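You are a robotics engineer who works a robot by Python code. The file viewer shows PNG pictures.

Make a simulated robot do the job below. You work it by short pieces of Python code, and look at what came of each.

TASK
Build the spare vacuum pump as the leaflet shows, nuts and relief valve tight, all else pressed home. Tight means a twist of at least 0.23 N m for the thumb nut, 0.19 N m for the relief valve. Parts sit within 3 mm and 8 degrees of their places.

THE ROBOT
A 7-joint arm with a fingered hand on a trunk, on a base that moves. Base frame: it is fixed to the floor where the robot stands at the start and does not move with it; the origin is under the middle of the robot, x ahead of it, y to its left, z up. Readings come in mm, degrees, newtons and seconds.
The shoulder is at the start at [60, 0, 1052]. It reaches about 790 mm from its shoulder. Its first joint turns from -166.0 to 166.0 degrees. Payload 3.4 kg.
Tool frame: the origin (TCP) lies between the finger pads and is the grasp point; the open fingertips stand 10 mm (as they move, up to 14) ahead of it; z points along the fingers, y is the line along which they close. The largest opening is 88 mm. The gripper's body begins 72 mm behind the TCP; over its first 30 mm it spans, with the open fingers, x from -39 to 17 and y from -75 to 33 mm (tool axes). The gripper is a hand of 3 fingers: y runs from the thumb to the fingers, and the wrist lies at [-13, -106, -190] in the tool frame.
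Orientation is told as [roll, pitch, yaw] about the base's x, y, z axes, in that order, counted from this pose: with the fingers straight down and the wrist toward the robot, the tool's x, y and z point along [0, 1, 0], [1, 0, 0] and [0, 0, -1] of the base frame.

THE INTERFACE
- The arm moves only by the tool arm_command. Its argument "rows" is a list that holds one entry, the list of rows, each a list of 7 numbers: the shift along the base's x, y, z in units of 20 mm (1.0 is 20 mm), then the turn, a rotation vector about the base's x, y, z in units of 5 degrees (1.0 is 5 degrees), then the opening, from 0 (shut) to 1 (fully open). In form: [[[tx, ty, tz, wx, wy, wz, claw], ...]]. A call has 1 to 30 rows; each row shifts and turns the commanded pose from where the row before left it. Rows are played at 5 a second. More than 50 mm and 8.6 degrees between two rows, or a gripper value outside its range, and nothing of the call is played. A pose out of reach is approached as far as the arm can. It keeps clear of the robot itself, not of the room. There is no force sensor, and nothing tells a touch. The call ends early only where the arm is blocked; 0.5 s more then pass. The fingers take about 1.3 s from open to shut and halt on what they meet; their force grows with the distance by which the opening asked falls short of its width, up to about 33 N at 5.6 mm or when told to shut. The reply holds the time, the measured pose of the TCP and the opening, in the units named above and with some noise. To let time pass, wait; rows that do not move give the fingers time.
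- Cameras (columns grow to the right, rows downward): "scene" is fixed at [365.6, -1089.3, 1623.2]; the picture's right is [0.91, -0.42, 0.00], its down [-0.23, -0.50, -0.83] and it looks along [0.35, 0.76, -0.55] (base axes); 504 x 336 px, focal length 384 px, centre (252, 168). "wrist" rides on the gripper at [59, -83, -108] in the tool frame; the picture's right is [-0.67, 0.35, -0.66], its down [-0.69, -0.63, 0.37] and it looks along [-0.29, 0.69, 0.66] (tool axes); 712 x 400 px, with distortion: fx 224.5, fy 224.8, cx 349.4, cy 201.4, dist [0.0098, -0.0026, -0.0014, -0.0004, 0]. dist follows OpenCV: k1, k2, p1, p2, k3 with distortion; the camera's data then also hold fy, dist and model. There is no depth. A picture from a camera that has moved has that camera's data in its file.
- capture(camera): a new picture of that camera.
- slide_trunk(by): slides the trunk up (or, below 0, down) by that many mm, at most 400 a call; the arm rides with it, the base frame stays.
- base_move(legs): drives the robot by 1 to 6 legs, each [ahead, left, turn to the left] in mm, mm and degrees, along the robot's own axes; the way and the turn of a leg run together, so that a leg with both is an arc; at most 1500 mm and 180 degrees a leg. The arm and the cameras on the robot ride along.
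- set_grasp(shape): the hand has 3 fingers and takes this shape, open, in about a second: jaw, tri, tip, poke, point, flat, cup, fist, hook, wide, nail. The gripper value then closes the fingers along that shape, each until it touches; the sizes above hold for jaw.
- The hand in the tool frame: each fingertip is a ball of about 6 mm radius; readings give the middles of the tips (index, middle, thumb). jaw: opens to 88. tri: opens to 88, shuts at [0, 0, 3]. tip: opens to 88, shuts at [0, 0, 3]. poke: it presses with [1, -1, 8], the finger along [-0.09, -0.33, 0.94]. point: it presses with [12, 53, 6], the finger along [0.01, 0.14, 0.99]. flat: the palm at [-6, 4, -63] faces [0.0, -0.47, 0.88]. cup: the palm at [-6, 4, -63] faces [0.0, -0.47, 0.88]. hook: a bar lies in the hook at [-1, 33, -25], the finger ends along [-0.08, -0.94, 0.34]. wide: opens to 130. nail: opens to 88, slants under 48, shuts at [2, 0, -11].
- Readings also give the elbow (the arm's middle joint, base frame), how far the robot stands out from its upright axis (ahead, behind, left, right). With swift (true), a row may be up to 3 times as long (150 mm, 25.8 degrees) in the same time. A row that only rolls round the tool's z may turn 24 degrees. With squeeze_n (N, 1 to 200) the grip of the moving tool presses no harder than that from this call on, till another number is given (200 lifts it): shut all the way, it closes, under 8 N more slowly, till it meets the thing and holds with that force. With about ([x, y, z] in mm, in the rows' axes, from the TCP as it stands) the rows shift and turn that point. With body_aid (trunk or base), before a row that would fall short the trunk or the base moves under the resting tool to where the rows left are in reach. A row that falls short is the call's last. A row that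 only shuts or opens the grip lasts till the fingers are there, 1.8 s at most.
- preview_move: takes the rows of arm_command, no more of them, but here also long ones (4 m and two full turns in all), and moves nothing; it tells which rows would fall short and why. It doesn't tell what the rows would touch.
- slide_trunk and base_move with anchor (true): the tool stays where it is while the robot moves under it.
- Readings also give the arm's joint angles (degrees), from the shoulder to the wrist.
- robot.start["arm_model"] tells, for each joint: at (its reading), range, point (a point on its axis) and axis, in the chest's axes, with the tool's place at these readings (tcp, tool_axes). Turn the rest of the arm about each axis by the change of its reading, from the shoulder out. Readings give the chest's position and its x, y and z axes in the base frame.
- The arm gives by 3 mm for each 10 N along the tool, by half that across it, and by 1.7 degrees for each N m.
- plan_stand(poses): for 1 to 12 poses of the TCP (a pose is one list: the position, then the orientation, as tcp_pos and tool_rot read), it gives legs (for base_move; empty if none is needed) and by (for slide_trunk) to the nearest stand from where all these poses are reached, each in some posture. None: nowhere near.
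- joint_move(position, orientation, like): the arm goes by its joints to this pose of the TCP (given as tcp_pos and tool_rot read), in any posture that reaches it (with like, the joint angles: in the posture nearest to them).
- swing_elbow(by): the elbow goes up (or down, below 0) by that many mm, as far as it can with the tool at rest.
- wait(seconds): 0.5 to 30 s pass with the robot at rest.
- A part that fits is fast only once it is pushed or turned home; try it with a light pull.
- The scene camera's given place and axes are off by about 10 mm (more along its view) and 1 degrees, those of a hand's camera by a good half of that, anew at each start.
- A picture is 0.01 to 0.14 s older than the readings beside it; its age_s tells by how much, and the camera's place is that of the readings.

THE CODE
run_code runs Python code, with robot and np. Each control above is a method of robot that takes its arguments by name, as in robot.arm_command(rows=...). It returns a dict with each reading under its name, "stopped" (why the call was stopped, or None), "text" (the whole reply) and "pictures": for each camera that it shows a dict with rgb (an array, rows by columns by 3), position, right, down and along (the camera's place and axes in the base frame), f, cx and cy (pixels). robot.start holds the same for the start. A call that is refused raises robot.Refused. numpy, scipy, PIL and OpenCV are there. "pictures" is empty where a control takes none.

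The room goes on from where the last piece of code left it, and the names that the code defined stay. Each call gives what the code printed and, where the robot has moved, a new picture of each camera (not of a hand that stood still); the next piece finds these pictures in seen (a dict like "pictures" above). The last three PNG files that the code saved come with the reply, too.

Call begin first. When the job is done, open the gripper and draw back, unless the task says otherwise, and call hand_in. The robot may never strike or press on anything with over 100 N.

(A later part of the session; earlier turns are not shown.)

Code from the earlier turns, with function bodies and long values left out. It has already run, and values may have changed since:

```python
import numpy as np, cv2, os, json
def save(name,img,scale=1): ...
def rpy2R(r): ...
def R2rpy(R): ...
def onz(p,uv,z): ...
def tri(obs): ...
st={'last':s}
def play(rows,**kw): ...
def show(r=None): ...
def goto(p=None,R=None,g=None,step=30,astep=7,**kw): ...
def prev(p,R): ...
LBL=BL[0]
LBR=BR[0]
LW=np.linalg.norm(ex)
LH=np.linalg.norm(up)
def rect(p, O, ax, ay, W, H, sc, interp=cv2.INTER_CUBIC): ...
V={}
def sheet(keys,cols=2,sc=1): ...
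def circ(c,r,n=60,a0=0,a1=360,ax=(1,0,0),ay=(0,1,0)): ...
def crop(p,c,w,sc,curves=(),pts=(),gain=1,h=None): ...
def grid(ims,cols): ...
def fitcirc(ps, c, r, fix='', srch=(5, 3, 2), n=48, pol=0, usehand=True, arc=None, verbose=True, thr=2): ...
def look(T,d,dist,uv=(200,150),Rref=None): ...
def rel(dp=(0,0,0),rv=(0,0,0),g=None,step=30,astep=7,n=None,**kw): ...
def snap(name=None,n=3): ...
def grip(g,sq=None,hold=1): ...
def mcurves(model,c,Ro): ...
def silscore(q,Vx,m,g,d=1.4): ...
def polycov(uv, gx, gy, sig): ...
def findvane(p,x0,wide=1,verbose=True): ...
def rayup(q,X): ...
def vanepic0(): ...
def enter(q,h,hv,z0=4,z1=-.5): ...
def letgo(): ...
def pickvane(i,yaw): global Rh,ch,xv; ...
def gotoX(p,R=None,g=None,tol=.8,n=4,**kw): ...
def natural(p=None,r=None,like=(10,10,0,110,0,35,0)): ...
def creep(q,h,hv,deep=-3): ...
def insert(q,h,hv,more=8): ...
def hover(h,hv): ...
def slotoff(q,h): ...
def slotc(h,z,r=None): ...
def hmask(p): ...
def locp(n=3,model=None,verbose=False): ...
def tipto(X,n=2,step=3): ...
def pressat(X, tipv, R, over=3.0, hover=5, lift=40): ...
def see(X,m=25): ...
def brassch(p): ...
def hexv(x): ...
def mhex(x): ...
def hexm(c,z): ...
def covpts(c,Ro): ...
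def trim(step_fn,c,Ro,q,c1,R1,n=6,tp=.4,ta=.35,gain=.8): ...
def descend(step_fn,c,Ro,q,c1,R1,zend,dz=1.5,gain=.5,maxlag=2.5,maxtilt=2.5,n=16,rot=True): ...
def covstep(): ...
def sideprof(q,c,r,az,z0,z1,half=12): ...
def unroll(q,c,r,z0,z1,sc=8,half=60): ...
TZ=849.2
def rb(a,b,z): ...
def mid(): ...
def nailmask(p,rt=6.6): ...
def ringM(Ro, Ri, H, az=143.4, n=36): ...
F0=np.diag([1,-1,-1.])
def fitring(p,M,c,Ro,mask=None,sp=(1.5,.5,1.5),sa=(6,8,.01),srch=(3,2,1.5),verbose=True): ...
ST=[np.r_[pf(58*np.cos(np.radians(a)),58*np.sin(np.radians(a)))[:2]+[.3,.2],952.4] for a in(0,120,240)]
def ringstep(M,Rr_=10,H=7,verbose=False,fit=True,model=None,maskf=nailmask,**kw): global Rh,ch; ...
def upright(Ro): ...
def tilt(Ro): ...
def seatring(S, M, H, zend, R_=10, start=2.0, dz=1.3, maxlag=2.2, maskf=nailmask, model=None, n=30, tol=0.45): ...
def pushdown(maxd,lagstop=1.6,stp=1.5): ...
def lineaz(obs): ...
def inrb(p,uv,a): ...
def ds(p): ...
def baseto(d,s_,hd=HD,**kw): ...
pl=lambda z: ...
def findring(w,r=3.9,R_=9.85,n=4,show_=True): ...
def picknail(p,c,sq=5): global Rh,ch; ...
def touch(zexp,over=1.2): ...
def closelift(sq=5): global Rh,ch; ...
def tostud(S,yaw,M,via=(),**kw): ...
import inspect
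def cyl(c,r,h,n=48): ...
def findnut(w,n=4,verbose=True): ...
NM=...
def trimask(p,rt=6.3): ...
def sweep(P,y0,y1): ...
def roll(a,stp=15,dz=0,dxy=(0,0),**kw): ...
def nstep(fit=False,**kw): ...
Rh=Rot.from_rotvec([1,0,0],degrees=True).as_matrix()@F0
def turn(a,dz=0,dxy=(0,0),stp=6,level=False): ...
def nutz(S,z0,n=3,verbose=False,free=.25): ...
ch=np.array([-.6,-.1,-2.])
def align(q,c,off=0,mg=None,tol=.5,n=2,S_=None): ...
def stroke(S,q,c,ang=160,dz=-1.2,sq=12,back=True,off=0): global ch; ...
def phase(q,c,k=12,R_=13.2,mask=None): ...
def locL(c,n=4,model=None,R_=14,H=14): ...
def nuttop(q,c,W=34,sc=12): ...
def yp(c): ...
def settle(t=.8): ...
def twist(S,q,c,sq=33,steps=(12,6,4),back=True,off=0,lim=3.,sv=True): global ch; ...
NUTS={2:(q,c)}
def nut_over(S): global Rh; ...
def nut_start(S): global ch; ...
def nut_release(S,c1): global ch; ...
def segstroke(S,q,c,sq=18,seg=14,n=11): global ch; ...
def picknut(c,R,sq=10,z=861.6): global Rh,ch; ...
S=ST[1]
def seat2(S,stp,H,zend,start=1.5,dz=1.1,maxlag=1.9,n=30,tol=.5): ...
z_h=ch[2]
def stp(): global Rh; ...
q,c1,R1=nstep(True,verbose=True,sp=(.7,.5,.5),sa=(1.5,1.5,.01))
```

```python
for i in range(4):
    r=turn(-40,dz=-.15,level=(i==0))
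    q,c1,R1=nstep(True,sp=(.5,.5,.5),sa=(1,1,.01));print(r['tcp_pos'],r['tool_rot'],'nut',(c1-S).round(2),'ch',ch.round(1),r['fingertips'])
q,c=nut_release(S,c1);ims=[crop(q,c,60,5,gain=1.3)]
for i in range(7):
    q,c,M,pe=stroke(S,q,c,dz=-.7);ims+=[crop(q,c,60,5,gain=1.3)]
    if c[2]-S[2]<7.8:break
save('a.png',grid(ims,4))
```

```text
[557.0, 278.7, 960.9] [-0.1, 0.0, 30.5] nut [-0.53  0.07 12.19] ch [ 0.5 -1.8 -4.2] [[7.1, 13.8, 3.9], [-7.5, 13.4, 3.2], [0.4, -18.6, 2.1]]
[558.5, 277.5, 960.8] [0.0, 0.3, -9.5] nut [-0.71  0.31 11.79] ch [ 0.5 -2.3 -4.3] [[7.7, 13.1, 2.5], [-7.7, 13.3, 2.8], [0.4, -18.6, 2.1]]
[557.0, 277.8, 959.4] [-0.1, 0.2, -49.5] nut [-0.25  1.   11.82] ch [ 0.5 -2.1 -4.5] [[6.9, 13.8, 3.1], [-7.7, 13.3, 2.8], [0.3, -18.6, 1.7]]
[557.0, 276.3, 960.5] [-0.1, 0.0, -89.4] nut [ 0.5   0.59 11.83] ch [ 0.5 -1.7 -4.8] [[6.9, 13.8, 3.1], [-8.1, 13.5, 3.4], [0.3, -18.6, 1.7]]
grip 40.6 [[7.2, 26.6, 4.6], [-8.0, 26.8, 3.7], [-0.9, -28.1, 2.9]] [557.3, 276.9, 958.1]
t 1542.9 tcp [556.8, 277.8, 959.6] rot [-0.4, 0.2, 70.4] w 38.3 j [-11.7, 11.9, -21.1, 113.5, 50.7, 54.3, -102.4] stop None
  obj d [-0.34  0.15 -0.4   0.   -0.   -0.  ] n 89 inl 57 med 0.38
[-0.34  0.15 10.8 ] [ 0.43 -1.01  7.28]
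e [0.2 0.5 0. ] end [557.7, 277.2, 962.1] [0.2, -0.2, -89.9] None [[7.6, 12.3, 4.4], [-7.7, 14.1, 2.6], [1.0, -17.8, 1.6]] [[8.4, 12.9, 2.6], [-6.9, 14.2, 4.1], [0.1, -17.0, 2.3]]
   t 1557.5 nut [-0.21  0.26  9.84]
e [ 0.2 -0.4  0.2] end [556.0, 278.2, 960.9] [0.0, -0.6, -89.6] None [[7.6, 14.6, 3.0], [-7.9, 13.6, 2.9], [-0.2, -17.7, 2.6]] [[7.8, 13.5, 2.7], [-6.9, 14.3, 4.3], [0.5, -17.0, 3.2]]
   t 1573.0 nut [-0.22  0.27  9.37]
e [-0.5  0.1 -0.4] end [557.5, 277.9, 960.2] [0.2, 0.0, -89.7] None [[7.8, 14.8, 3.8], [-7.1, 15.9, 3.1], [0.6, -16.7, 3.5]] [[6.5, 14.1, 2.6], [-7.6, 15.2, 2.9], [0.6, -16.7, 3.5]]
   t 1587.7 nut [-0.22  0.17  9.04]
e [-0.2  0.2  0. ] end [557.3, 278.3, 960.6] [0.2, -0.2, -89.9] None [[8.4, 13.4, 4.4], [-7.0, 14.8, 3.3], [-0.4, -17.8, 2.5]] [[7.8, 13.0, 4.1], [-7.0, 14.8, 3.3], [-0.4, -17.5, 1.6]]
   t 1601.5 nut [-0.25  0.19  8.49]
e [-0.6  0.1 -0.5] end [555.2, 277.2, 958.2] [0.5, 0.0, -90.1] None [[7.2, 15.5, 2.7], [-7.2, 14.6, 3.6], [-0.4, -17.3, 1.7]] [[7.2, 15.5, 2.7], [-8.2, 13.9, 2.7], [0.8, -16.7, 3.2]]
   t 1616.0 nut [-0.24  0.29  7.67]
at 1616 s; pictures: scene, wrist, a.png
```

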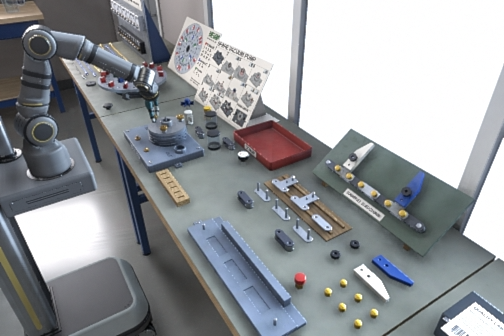

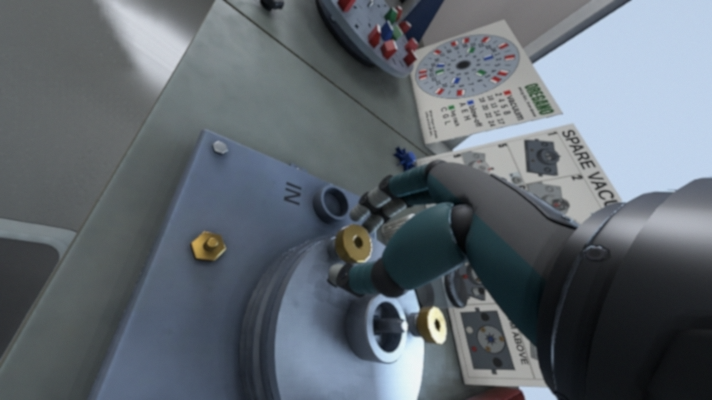

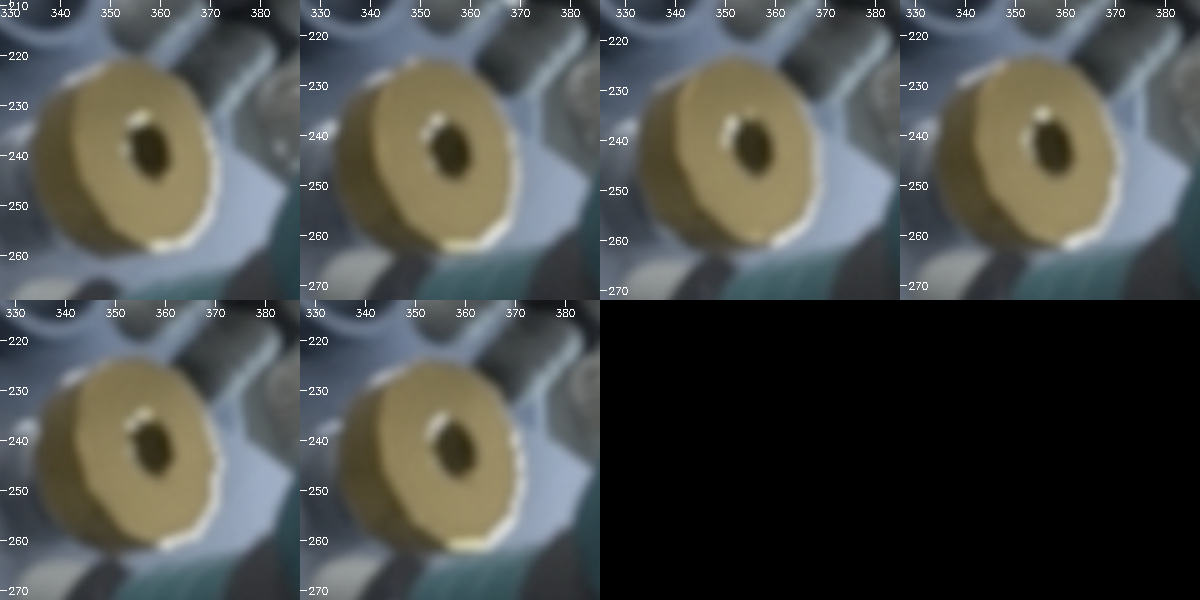

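```python
for i in range(5):
    q,c,stall=segstroke(S,q,c)
    if stall:break
L=[(q,c)]
for i in range(3):
    q,c=twist(S,q,c,sq=24,steps=(13,7,6));L.append((q,c))
save('b.png',grid([nuttop(*a,sc=10) for a in L],5))
```

```text
14: d 0.6 th -0.5 w 17.3 | 28: d 0.9 th -0.5 w 16.2 | 42: d 0.9 th 1.2 w 16.2 | 56: d 1.1 th 0.6 w 16.8 | 70: d 0.6 th 0.1 w 16.8 | 84: d 0.6 th 0.1 w 16.7 | 98: d 0.6 th 0.1 w 16.7 | 112: d 0.4 th -0.2 w 16.8 | 126: d 0.7 th -0.2 w 16.8 | 140: d 0.7 th -0.2 w 16.8 | 154: d 0.7 th -0.2 w 16.8
   nut [-0.18  0.24  7.09] 29.7 stall False
14: d 1.1 th -0.5 w 17.4 | 28: d 0.5 th 0.6 w 16.9 | 42: d 0.5 th 1.4 w 17.3 | 56: d 0.7 th 1.4 w 17.3 | 70: d 0.9 th 1.1 w 17.5 | 84: d 0.8 th 1.1 w 17.5 | 98: d 0.9 th 1.1 w 17.5 | 112: d 0.8 th 0.0 w 17.8 | 126: d 0.7 th 0.0 w 17.6 | 140: d 0.5 th 0.2 w 16.7 | 154: d 0.3 th 0.2 w 16.7
   nut [-0.19  0.21  6.91] 0.8 stall False
14: d 0.8 th -0.8 w 17.2 | 28: d 0.9 th -0.8 w 17.2 | 42: d 0.9 th -0.8 w 17.4 | 56: d 1.5 th -0.4 w 17.5 | 70: d 1.4 th -0.4 w 17.5 | 84: d 1.5 th -1.1 w 17.5 | 98: d 1.7 th 1.5 w 16.6 | 112: d 2.0 th 1.5 w 16.1 | 126: d 1.7 th 0.6 w 16.1 | 140: d 1.5 th -1.7 w 16.1 | 154: d 1.5 th -0.8 w 17.1
   nut [-0.14  0.16  6.14] 26.2 stall False
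14: d 0.8 th -2.1 w 18.6 | 28: d 0.7 th -2.1 w 18.4 | 42: d 0.9 th -2.1 w 18.2 | 56: d 1.2 th -2.1 w 18.2 | 70: d 1.3 th -1.2 w 18.2 | 84: d 0.9 th -2.2 w 18.1 | 98: d 0.6 th -3.3 w 18.2
   nut [-0.23  0.23  6.1 ] 1.8 stall True
13: lag 0.15 dP 0.2 th -1.9 ix 9.5 | 20: lag 0.29 dP 1.0 th -2.9 ix 6.5 | 26: lag 0.66 dP 0.6 th -2.1 ix 6.5  give 0.43 -> 0.26 Nm [-0.14 -0.03  0.21]
   nut [-0.23  0.18  6.19] 23.7
13: lag 0.14 dP 0.8 th -3.2 ix 7.9 | 20: lag 0.25 dP 0.7 th -3.4 ix 7.9 | 26: lag 0.35 dP 1.0 th -1.9 ix 6.7  give 0.51 -> 0.30 Nm [-1.2   0.95 -0.46]
   nut [-0.12  0.11  6.02] 17.3
13: lag 0.50 dP 1.1 th 0.6 ix 7.6 | 20: lag 0.52 dP 2.2 th 0.6 ix 7.6 | 26: lag 0.30 dP 3.0 th -2.2 ix 7.5  give 0.32 -> 0.19 Nm [-1.4   0.76  0.29]
   nut [-0.15  0.11  5.96] 19.2
at 1737 s; pictures: scene, wrist, b.png
```

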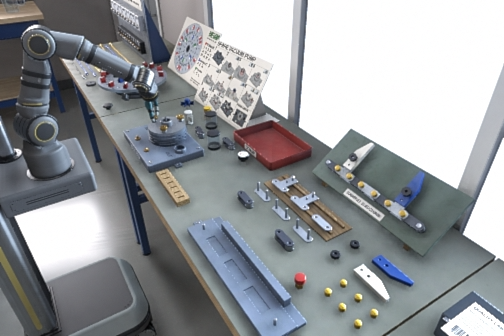

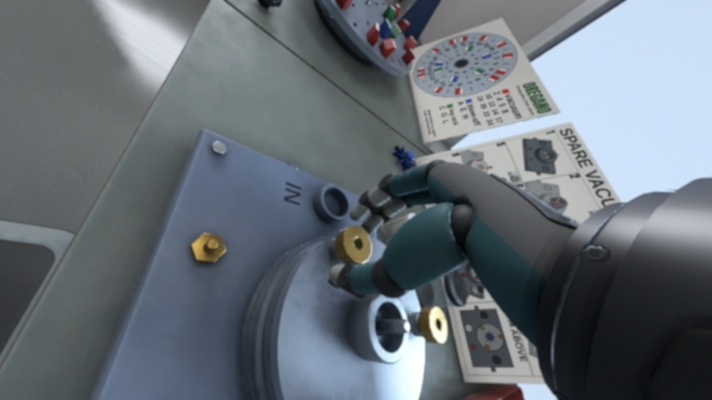

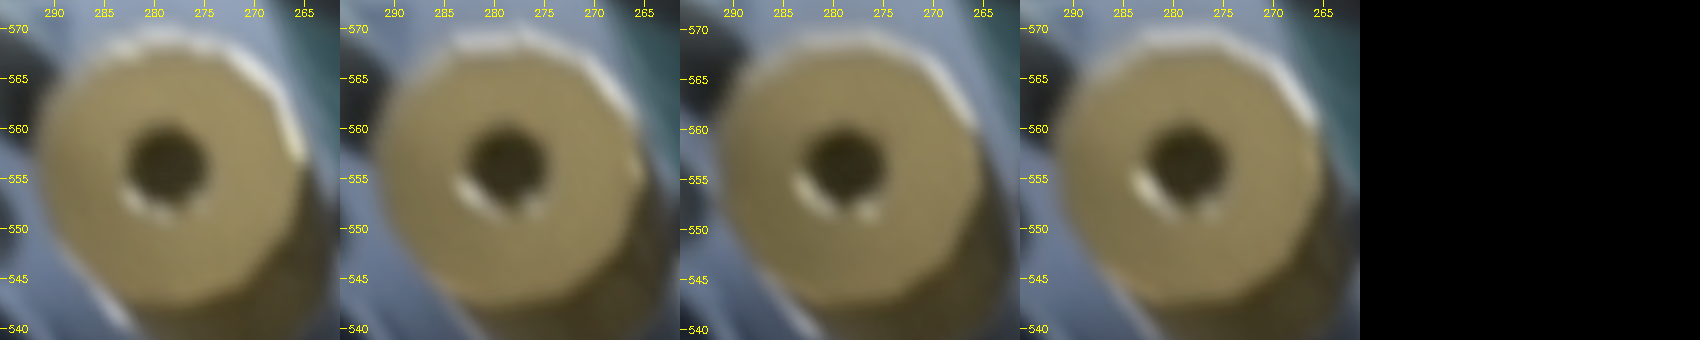

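```python
L=[(q,c)]
for sq in (27,27,30,26):
    q,c=twist(S,q,c,sq=sq,steps=(13,7,6));L.append((q,c))
save('b.png',grid([nuttop(*a,sc=10) for a in L],5))
```

```text
13: lag 0.45 dP 0.5 th -3.1 ix 8.7 | 20: lag 0.68 dP 1.6 th 0.7 ix 8.0 | 26: lag 0.72 dP 1.5 th 0.2 ix 10.2  give 0.29 -> 0.17 Nm [-0.6  -1.    0.15]
   nut [-0.22  0.26  5.97] 19.8
13: lag -0.03 dP 1.0 th -0.7 ix 7.5 | 20: lag 0.01 dP 0.2 th -2.1 ix 6.7 | 26: lag 0.28 dP 0.3 th -2.9 ix 6.7  give 0.39 -> 0.23 Nm [-0.36  0.09  0.33]
   nut [-0.2   0.16  6.2 ] 17.8
13: lag 0.18 dP 2.6 th -0.1 ix 9.5 | 20: lag 0.24 dP 1.6 th -4.5 ix 7.5 | 26: lag 0.45 dP 1.9 th -1.7 ix 6.4  give 0.28 -> 0.17 Nm [ 0.48 -1.89 -0.36]
   nut [-0.14  0.12  6.05] 10.3
13: lag 0.55 dP 0.9 th -2.9 ix 7.1 | 20: lag 0.81 dP 0.4 th -3.1 ix 7.1 | 26: lag 0.68 dP 1.1 th -0.5 ix 7.1  give 0.56 -> 0.33 Nm [ 1.31 -1.03 -0.06]
   nut [-0.18  0.16  6.13] 2.4
at 1788 s; pictures: scene, wrist, b.png
```

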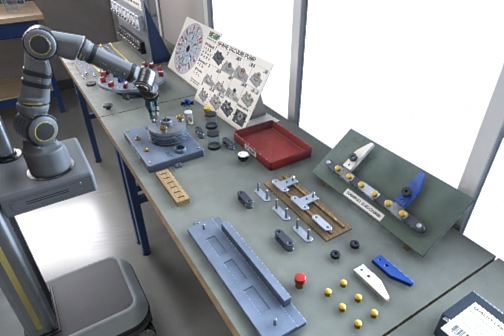

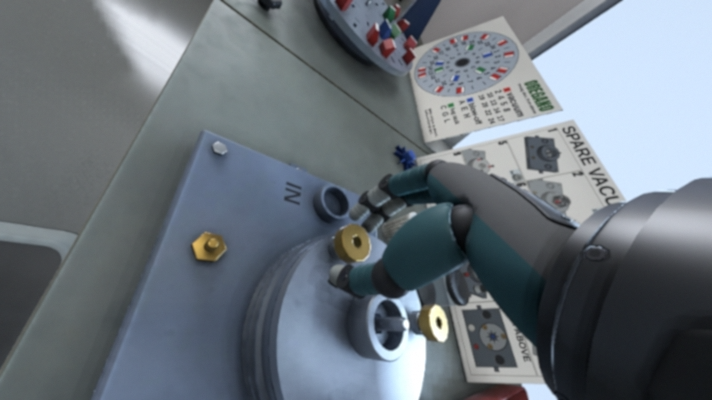

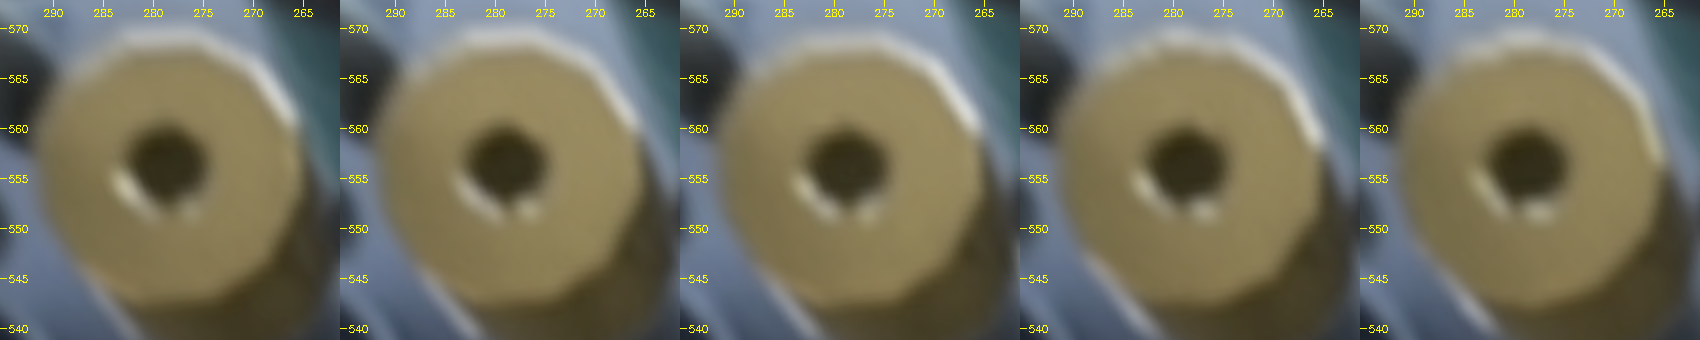

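```python
L=[(q,c)]
for sq in (26,29,26):
    q,c=twist(S,q,c,sq=sq,steps=(14,6,5));L.append((q,c))
save('b.png',grid([nuttop(*a,sc=10) for a in L],5))
```

```text
14: lag 0.50 dP 1.2 th -2.5 ix 8.7 | 20: lag 0.42 dP 0.1 th -1.9 ix 5.7 | 25: lag 0.61 dP 1.1 th -2.1 ix 6.6  give 0.47 -> 0.27 Nm [ 1.07 -1.28 -0.43]
   nut [-0.1   0.18  6.15] 0.9
14: lag 0.62 dP 1.3 th -4.1 ix 2.9 | 20: lag 0.50 dP 1.5 th -5.1 ix 3.2 | 25: lag 0.75 dP 0.8 th -4.4 ix 3.2  give 0.46 -> 0.27 Nm [-0.12  0.88  0.39]
   nut [-0.16  0.14  6.13] 2.0
14: lag 0.86 dP 1.2 th -2.6 ix 6.9 | 20: lag 0.54 dP 0.3 th -2.6 ix 7.2 | 25: lag 0.77 dP 1.2 th -2.6 ix 6.1  give 0.49 -> 0.29 Nm [ 0.81 -1.68 -0.2 ]
   nut [-0.12  0.16  5.95] 1.8
at 1824 s; pictures: scene, wrist, b.png
```

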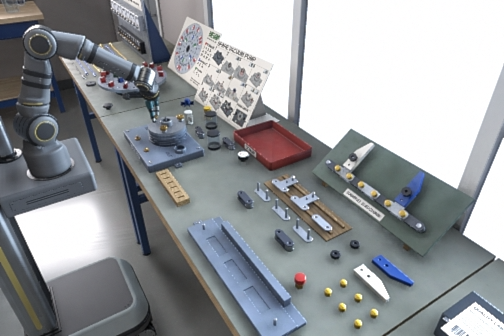

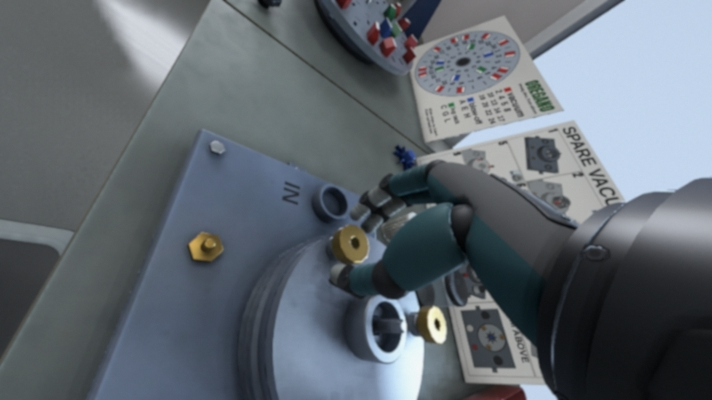

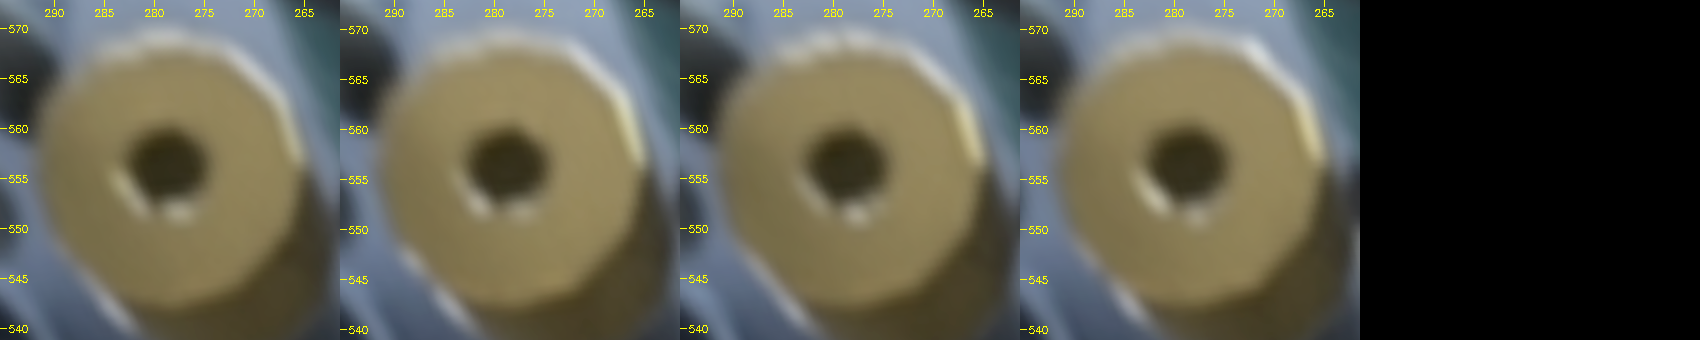

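```python
NUTS[1]=(q,c)
show(rel([0,0,15],step=5));show(rel([0,0,50],step=20))
grip(.6,sq=12)
show(goto([600,380,1030],[0,0,25],step=30))
natural([680,500,1000],[0,0,25])
settle();pa=snap('fan1',n=4)
save('a.png',pa['rgb'],2)
```

```text
t 1825.2 tcp [556.4, 277.8, 974.1] rot [-0.1, 0.3, 69.3] w 37.9 j [-23.0, 11.3, -33.0, 112.7, 51.2, 56.4, -99.9] stop None
t 1826.4 tcp [555.7, 279.3, 1023.5] rot [0.0, 0.4, 69.3] w 37.9 j [-24.0, 6.7, -33.2, 107.7, 44.6, 61.3, -91.1] stop None
grip 51.2 [[7.0, 31.5, 3.5], [-6.7, 31.8, 3.2], [-0.8, -32.9, 2.2]] [555.8, 279.2, 1023.4]
t 1829.3 tcp [598.9, 379.2, 1030.4] rot [0.4, 0.0, 25.3] w 51.2 j [-43.3, 7.7, -29.3, 105.4, 10.9, 31.1, -9.8] stop None
t 1831.0 tcp [680.7, 499.4, 999.6] rot [-0.3, 0.1, 25.1] w 51.2 j [-26.8, 37.4, -2.2, 67.6, -5.5, 38.5, 10.8] stop None
at 1832 s; pictures: scene, wrist, a.png
```

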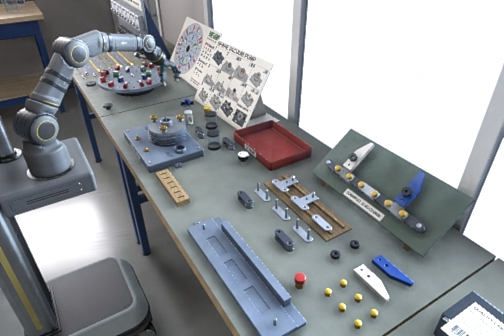

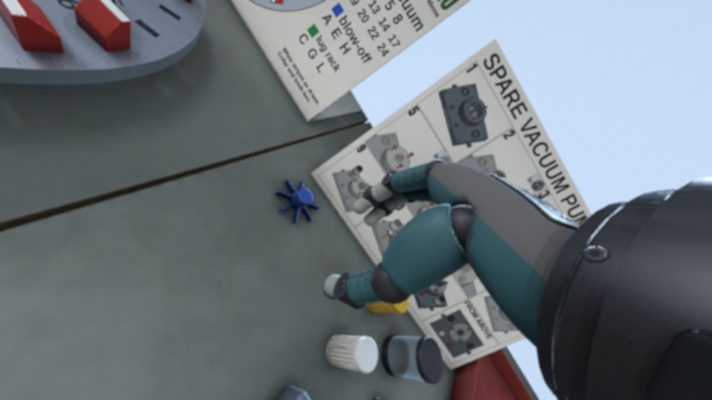

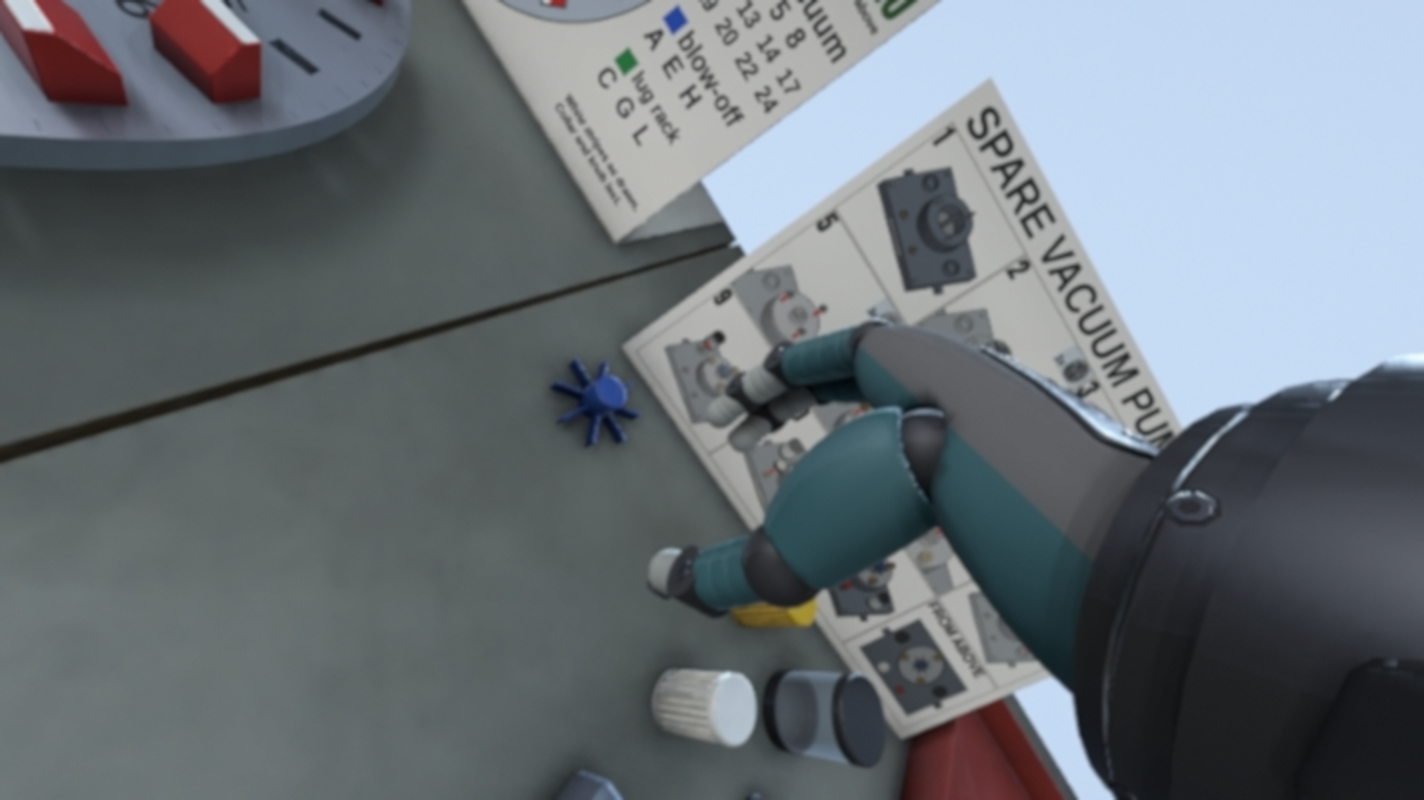

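```python
f0=onz(pa,(303.5,196.5),875);print(f0,onz(pa,(312,173),TZ+2),onz(pa,(450,369),TZ+2))
baseto(-290,500)
f0=np.array([f0[0],f0[1],875])
R=rpy2R([0,0,20]);show(goto(f0+[-35,-35,45],R,step=25));settle();pb=snap('fan2',n=5)
R=rpy2R([0,0,75]);print(prev(f0+[-10,-45,35],R)[:60]);show(goto(f0+[-10,-45,35],R,step=25));settle();pc=snap('fan3',n=5)
save('a.png',grid([crop(q,f0-[0,0,8],90,7,gain=1.5) for q in (pb,pc)],2))
```

```text
[758.13 564.   875.  ] [813.48 598.73 851.2 ] [893.7  180.51 851.2 ]
base [108.6, 325.4, 7.7] d,s [-290.76  505.87] t 1833.4 stop None chest 1050.5
t 1835.4 tcp [723.6, 526.8, 919.9] rot [-0.3, 0.0, 20.0] w 51.2 j [-9.1, 40.1, 1.8, 78.6, 0.1, 24.4, -2.4] stop None
every row is in reach
fingertips at the last pose, as now be
t 1838.3 tcp [747.8, 518.7, 910.8] rot [0.3, 0.1, 75.2] w 51.2 j [6.2, 74.4, 33.5, 23.1, 2.0, 70.2, -68.4] stop None
at 1839 s; pictures: scene, wrist, a.png
```

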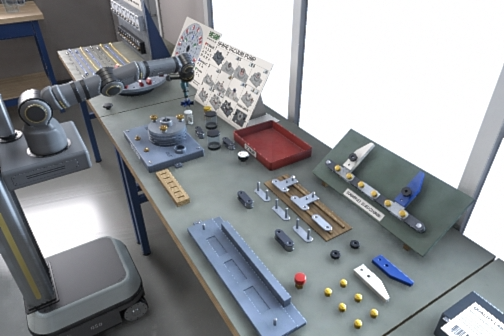

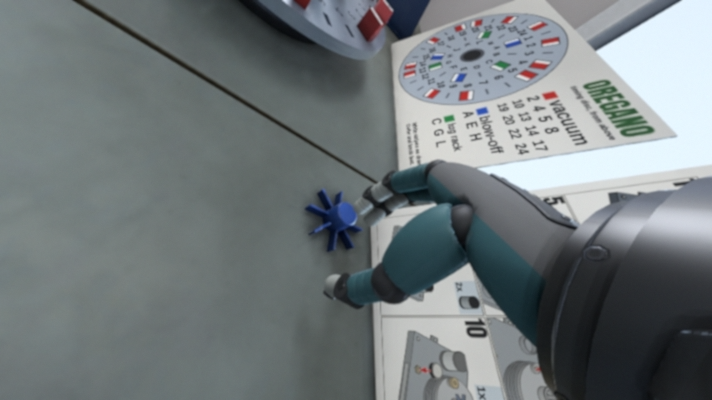

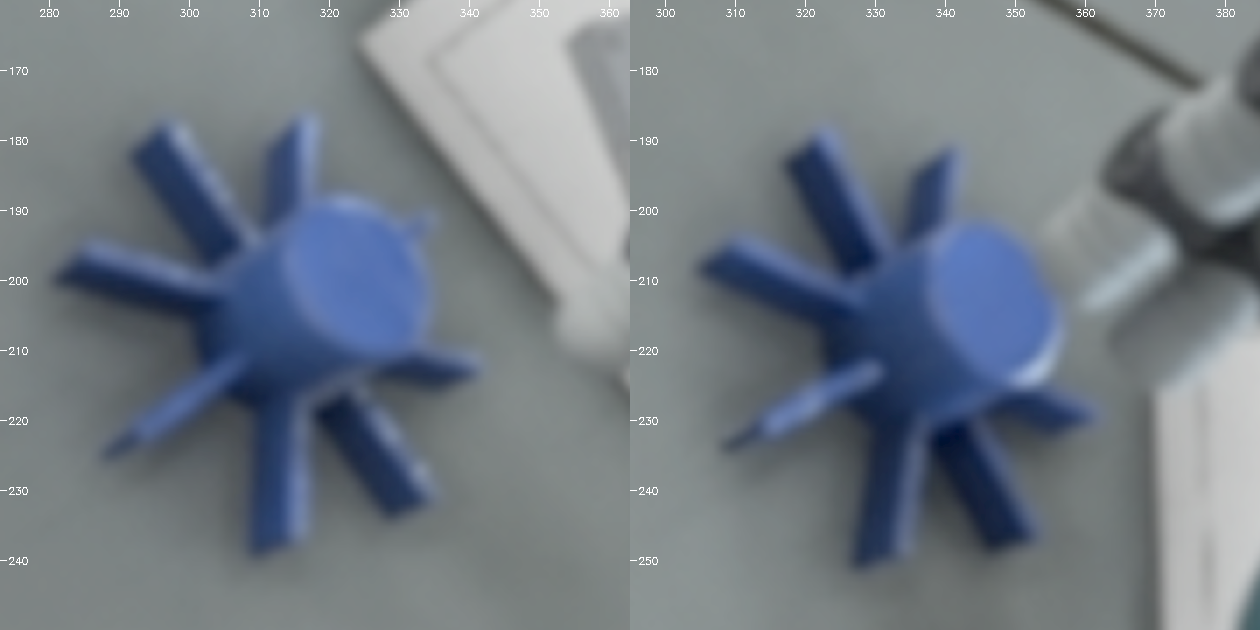

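```python
X,e=tri([(pa,(303.5,196.5)),(pb,(323.8,199.2)),(pc,(347,213.6))]);print(X,e)
x=fitcirc([pb,pc],X,10.5,srch=(3,2,1.5),usehand=False)
FC=x[:3].copy();FR=x[3]
cu=[circ(FC,FR),circ([FC[0],FC[1],TZ],FR),circ([FC[0],FC[1],TZ],31),circ([FC[0],FC[1],TZ+8],31)]
save('a.png',grid([crop(q,f0-[0,0,8],90,7,cu,gain=1.5) for q in (pb,pc)],2))
print([k for k in V])
```

```text
[760.91 564.9  873.76] [1.5, 1.0, 0.5]
  circle [761.01 564.84 875.53  12.08] n 94 med 0.35
['s1', 's2', 's3', 'c1', 'c2', 'c3', 'c4', 'c5', 'c6', 'c7', 'c8', 'w0', 'w1', 'w2', 'w3', 'w4', 'h1', 'h2', 'd1', 'd2', 'd3', 'd4', 'd5', 'd6', 'd7', 'd8', 'r1', 'r2', 'r3', 'r4', 'r5', 'r6', 'r7', 'r8', 'r9', 'r10', 'r11', 'r12', 'v1', 'v2', 'v3', 'v4', 'g1', 'g2', 'g3', 'g5', 'h3', 'h4', 'k1', 'k2', 'k3', 'e1', 'e2', 'wa1', 'wa2', 'wa3', 'wa4', 'wa5', 'wa6', 'f1', 'f2', 'f3', 'f4', 'x1', 'x2', 'x3', 'n3x', 'n3y', 'n3z', 'n3s', 'n3side', 'w3a', 'w3b', 'w3c', 'w3d', 'fan1', 'fan2', 'fan3']
at 1839 s; pictures: a.png
```

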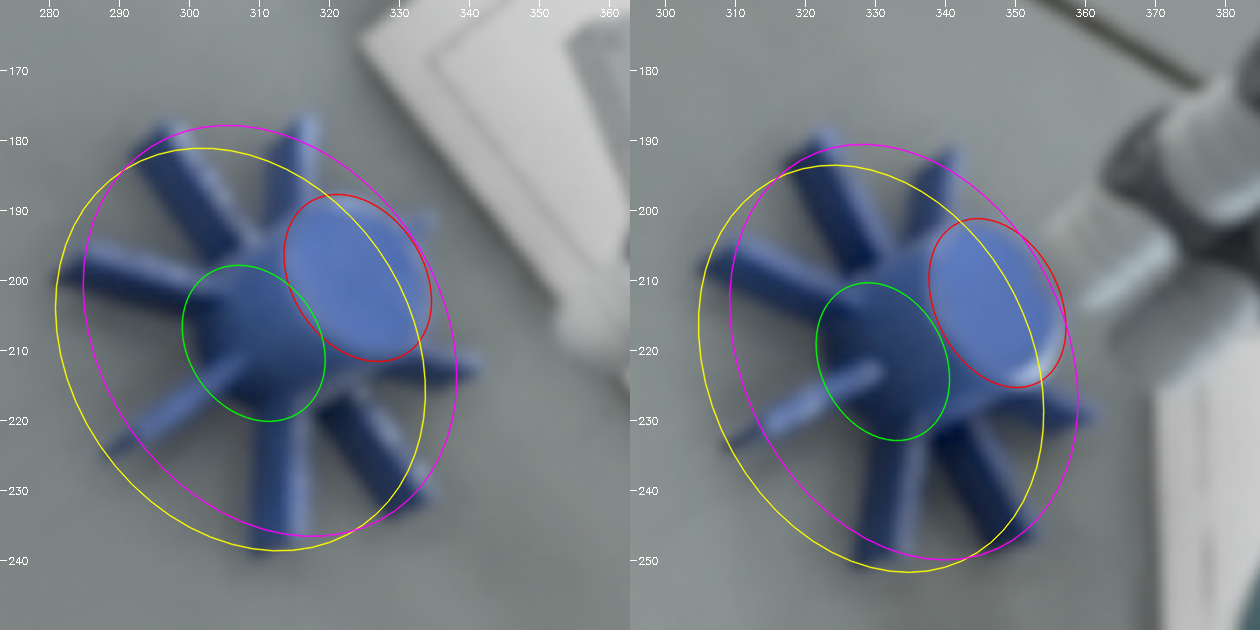

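```python
save('a.png',sheet(['c1','c2','c3','c4','c5','c6','c7','c8'],2),1)
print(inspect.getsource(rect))
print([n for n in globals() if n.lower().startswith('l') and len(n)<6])
```

```text
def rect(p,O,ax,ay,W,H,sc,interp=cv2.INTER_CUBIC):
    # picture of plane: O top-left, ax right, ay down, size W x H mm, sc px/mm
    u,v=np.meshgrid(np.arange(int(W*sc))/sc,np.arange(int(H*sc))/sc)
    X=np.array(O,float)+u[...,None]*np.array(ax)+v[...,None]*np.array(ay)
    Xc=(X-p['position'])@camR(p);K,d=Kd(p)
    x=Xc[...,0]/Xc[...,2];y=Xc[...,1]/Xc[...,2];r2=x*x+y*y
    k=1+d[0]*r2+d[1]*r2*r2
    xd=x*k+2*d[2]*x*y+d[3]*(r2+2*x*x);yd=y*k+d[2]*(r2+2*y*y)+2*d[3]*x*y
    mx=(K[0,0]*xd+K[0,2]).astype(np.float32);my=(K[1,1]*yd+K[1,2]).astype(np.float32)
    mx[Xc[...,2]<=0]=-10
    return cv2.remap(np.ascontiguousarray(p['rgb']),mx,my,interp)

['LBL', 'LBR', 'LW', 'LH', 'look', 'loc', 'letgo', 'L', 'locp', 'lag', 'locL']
at 1839 s; pictures: a.png
```

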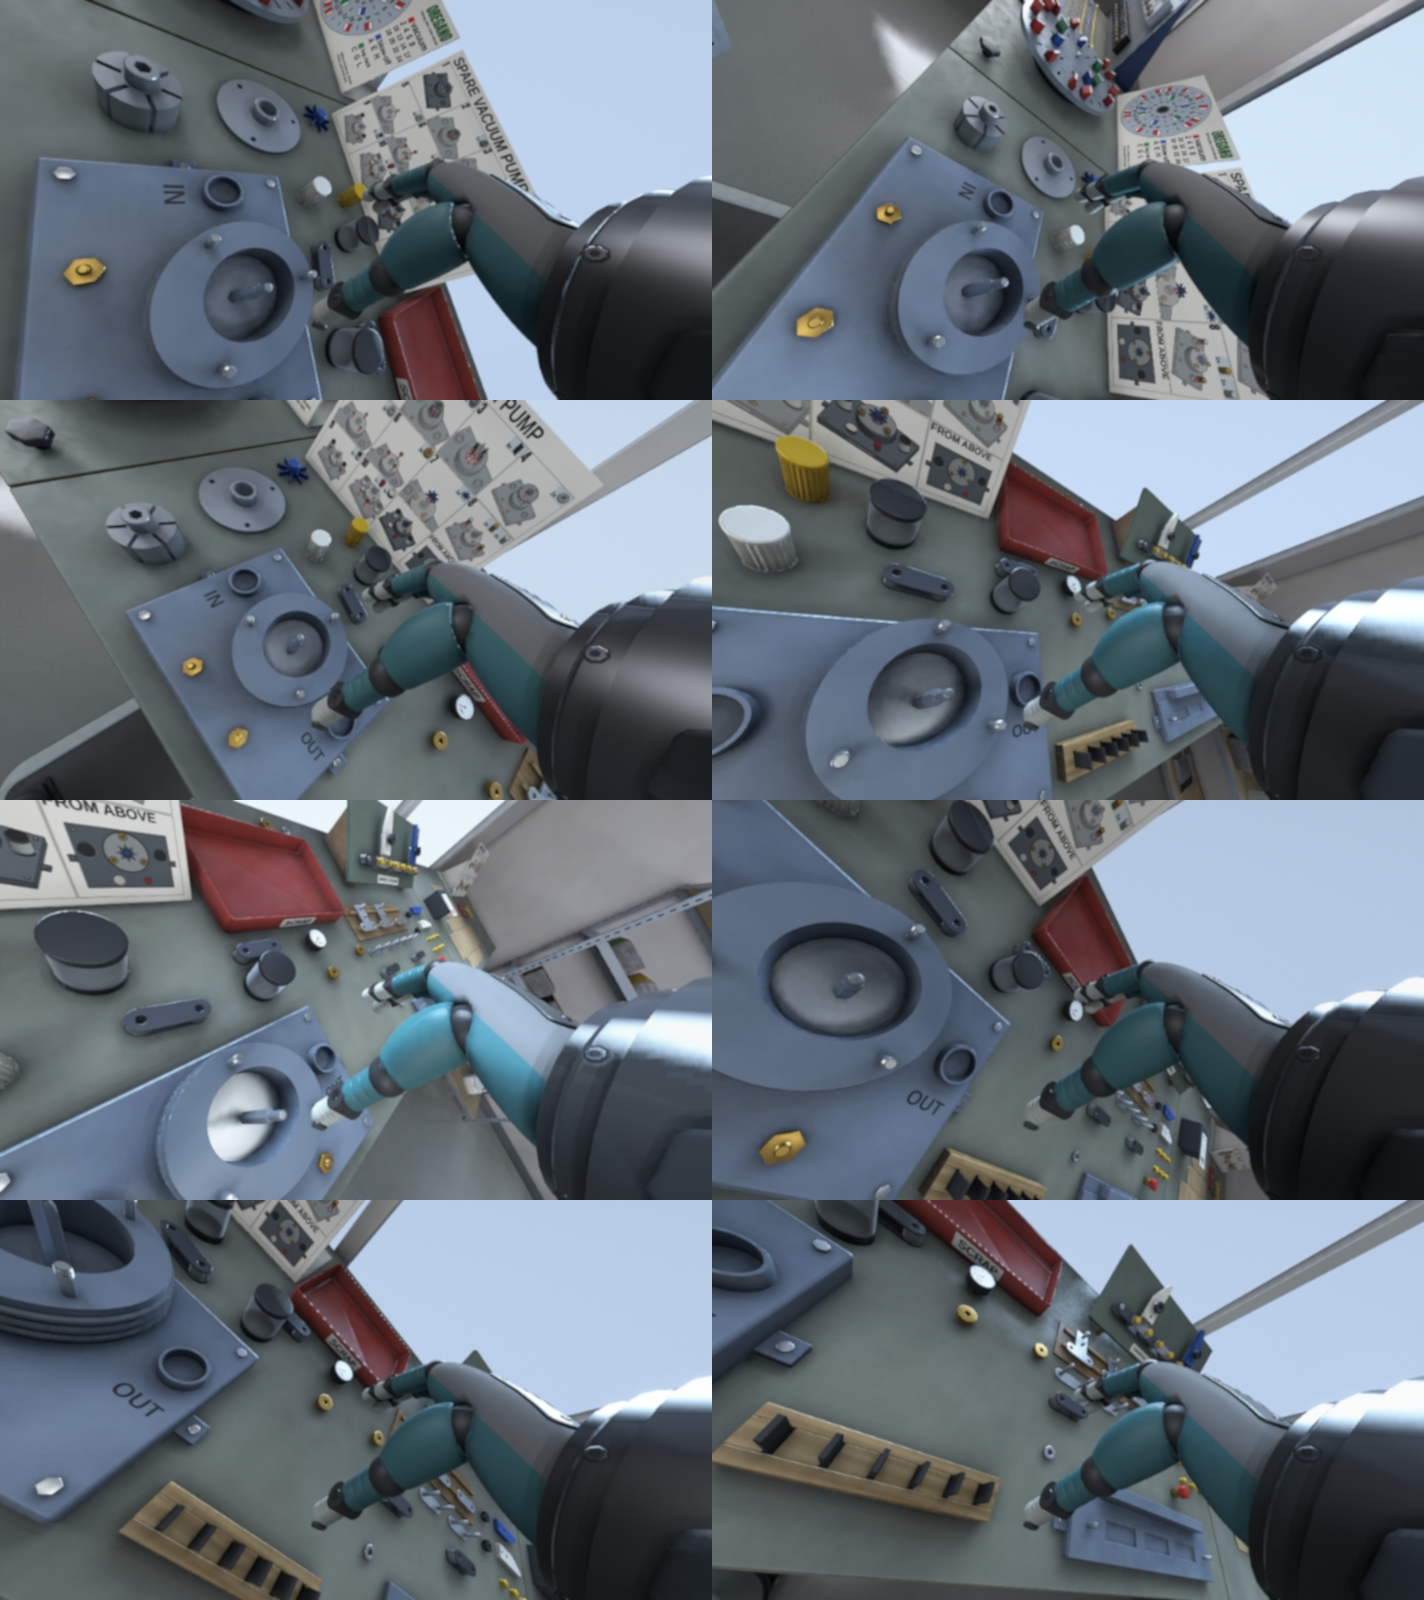

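```python
print(LBL,LBR,LW,LH,[ (n,globals()[n]) for n in ('ax','ay','upL','axL','ayL','O') if n in globals()])
show(goto([700,480,1020],[0,0,20],step=30))
for T in ([850,480,920],[880,300,940]):
  for Rr in ([0,-20,-30],[0,-20,-50]):
    pt,R=look(T,[.9,.15,-.4],190,uv=(190,190),Rref=Rr);print(pt,R2rpy(R),prev(pt,R))
```

```text
[812.11 590.32 863.55] [902.93 186.38 859.93] 414.03797003994947 309.6394952634151 []
t 1841.3 tcp [699.3, 480.2, 1022.1] rot [0.4, -0.2, 19.9] w 51.2 j [3.9, 25.1, 12.3, 83.0, -1.6, 35.3, -5.6] stop None
[805.31 371.63 942.96] [ 22.63 -35.56 -24.85] every row is in reach
fingertips at the last pose, as now bent (base frame): [[832.0, 368.0, 960.0], [830.0, 355.0, 956.0], [782.0, 384.0, 921.0]]
[796.37 373.32 923.47] [ 32.94 -28.31 -35.32] every row is in reach
fingertips at the last pose, as now bent (base frame): [[823.0, 364.0, 939.0], [819.0, 352.0, 932.0], [774.0, 391.0, 905.0]]
[835.31 191.63 962.96] [ 22.63 -35.56 -24.85] every row is in reach
fingertips at the last pose, as now bent (base frame): [[862.0, 188.0, 980.0], [860.0, 175.0, 976.0], [813.0, 203.0, 941.0]]
[826.37 193.32 943.47] [ 32.94 -28.31 -35.32] every row is in reach
fingertips at the last pose, as now bent (base frame): [[853.0, 184.0, 959.0], [849.0, 172.0, 952.0], [804.0, 211.0, 926.0]]
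at 1841 s; pictures: scene, wrist
```

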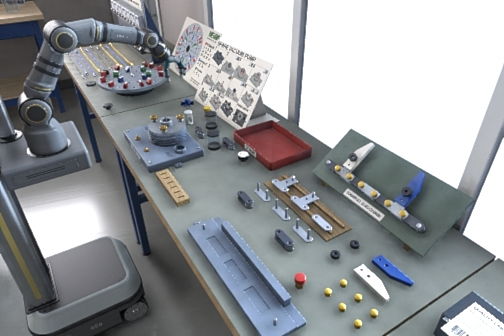

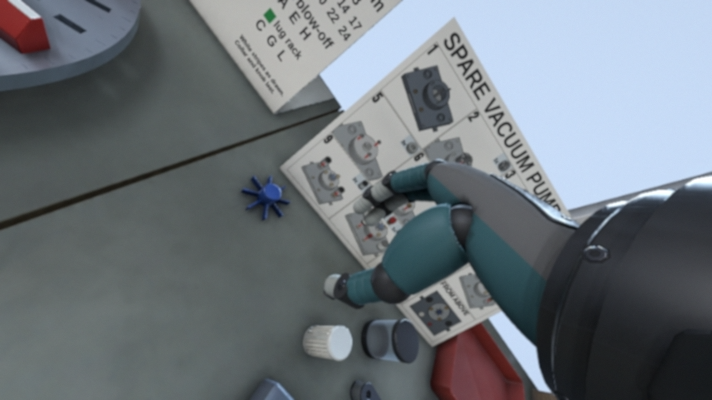

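```python
show(goto([790,380,1000],[0,-20,-25],step=25));settle();l1=snap('lf1',n=6)
baseto(-290,330)
show(goto([830,215,1000],[0,-20,-25],step=25));settle();l2=snap('lf2',n=6)
ax=(LBR-LBL)/np.linalg.norm(LBR-LBL);nrm=np.array([-ax[1],ax[0],0]);nrm/=np.linalg.norm(nrm)
if nrm[0]<0:nrm=-nrm
upv=nrm*np.sqrt(1-.83**2)+np.array([0,0,.83])
save('a.png',rect(l1,LBL+upv*215,ax,-upv,240,215,5.5))
save('b.png',rect(l2,LBL+upv*215+ax*180,ax,-upv,240,215,5.5))
```

```text
t 1843.4 tcp [789.4, 382.0, 1000.4] rot [-0.4, -20.2, -24.9] w 51.2 j [-30.8, 42.2, -37.9, 78.0, -30.0, 23.8, 66.8] stop None
base [132.7, 150.1, 7.5] d,s [-289.6   328.93] t 1845.8 stop None chest 1049.5
t 1846.5 tcp [828.4, 214.4, 1000.0] rot [0.1, -19.7, -25.0] w 51.2 j [-27.0, 44.7, -34.2, 71.5, -27.8, 26.5, 63.8] stop None
at 1847 s; pictures: scene, wrist, a.png, b.png
```

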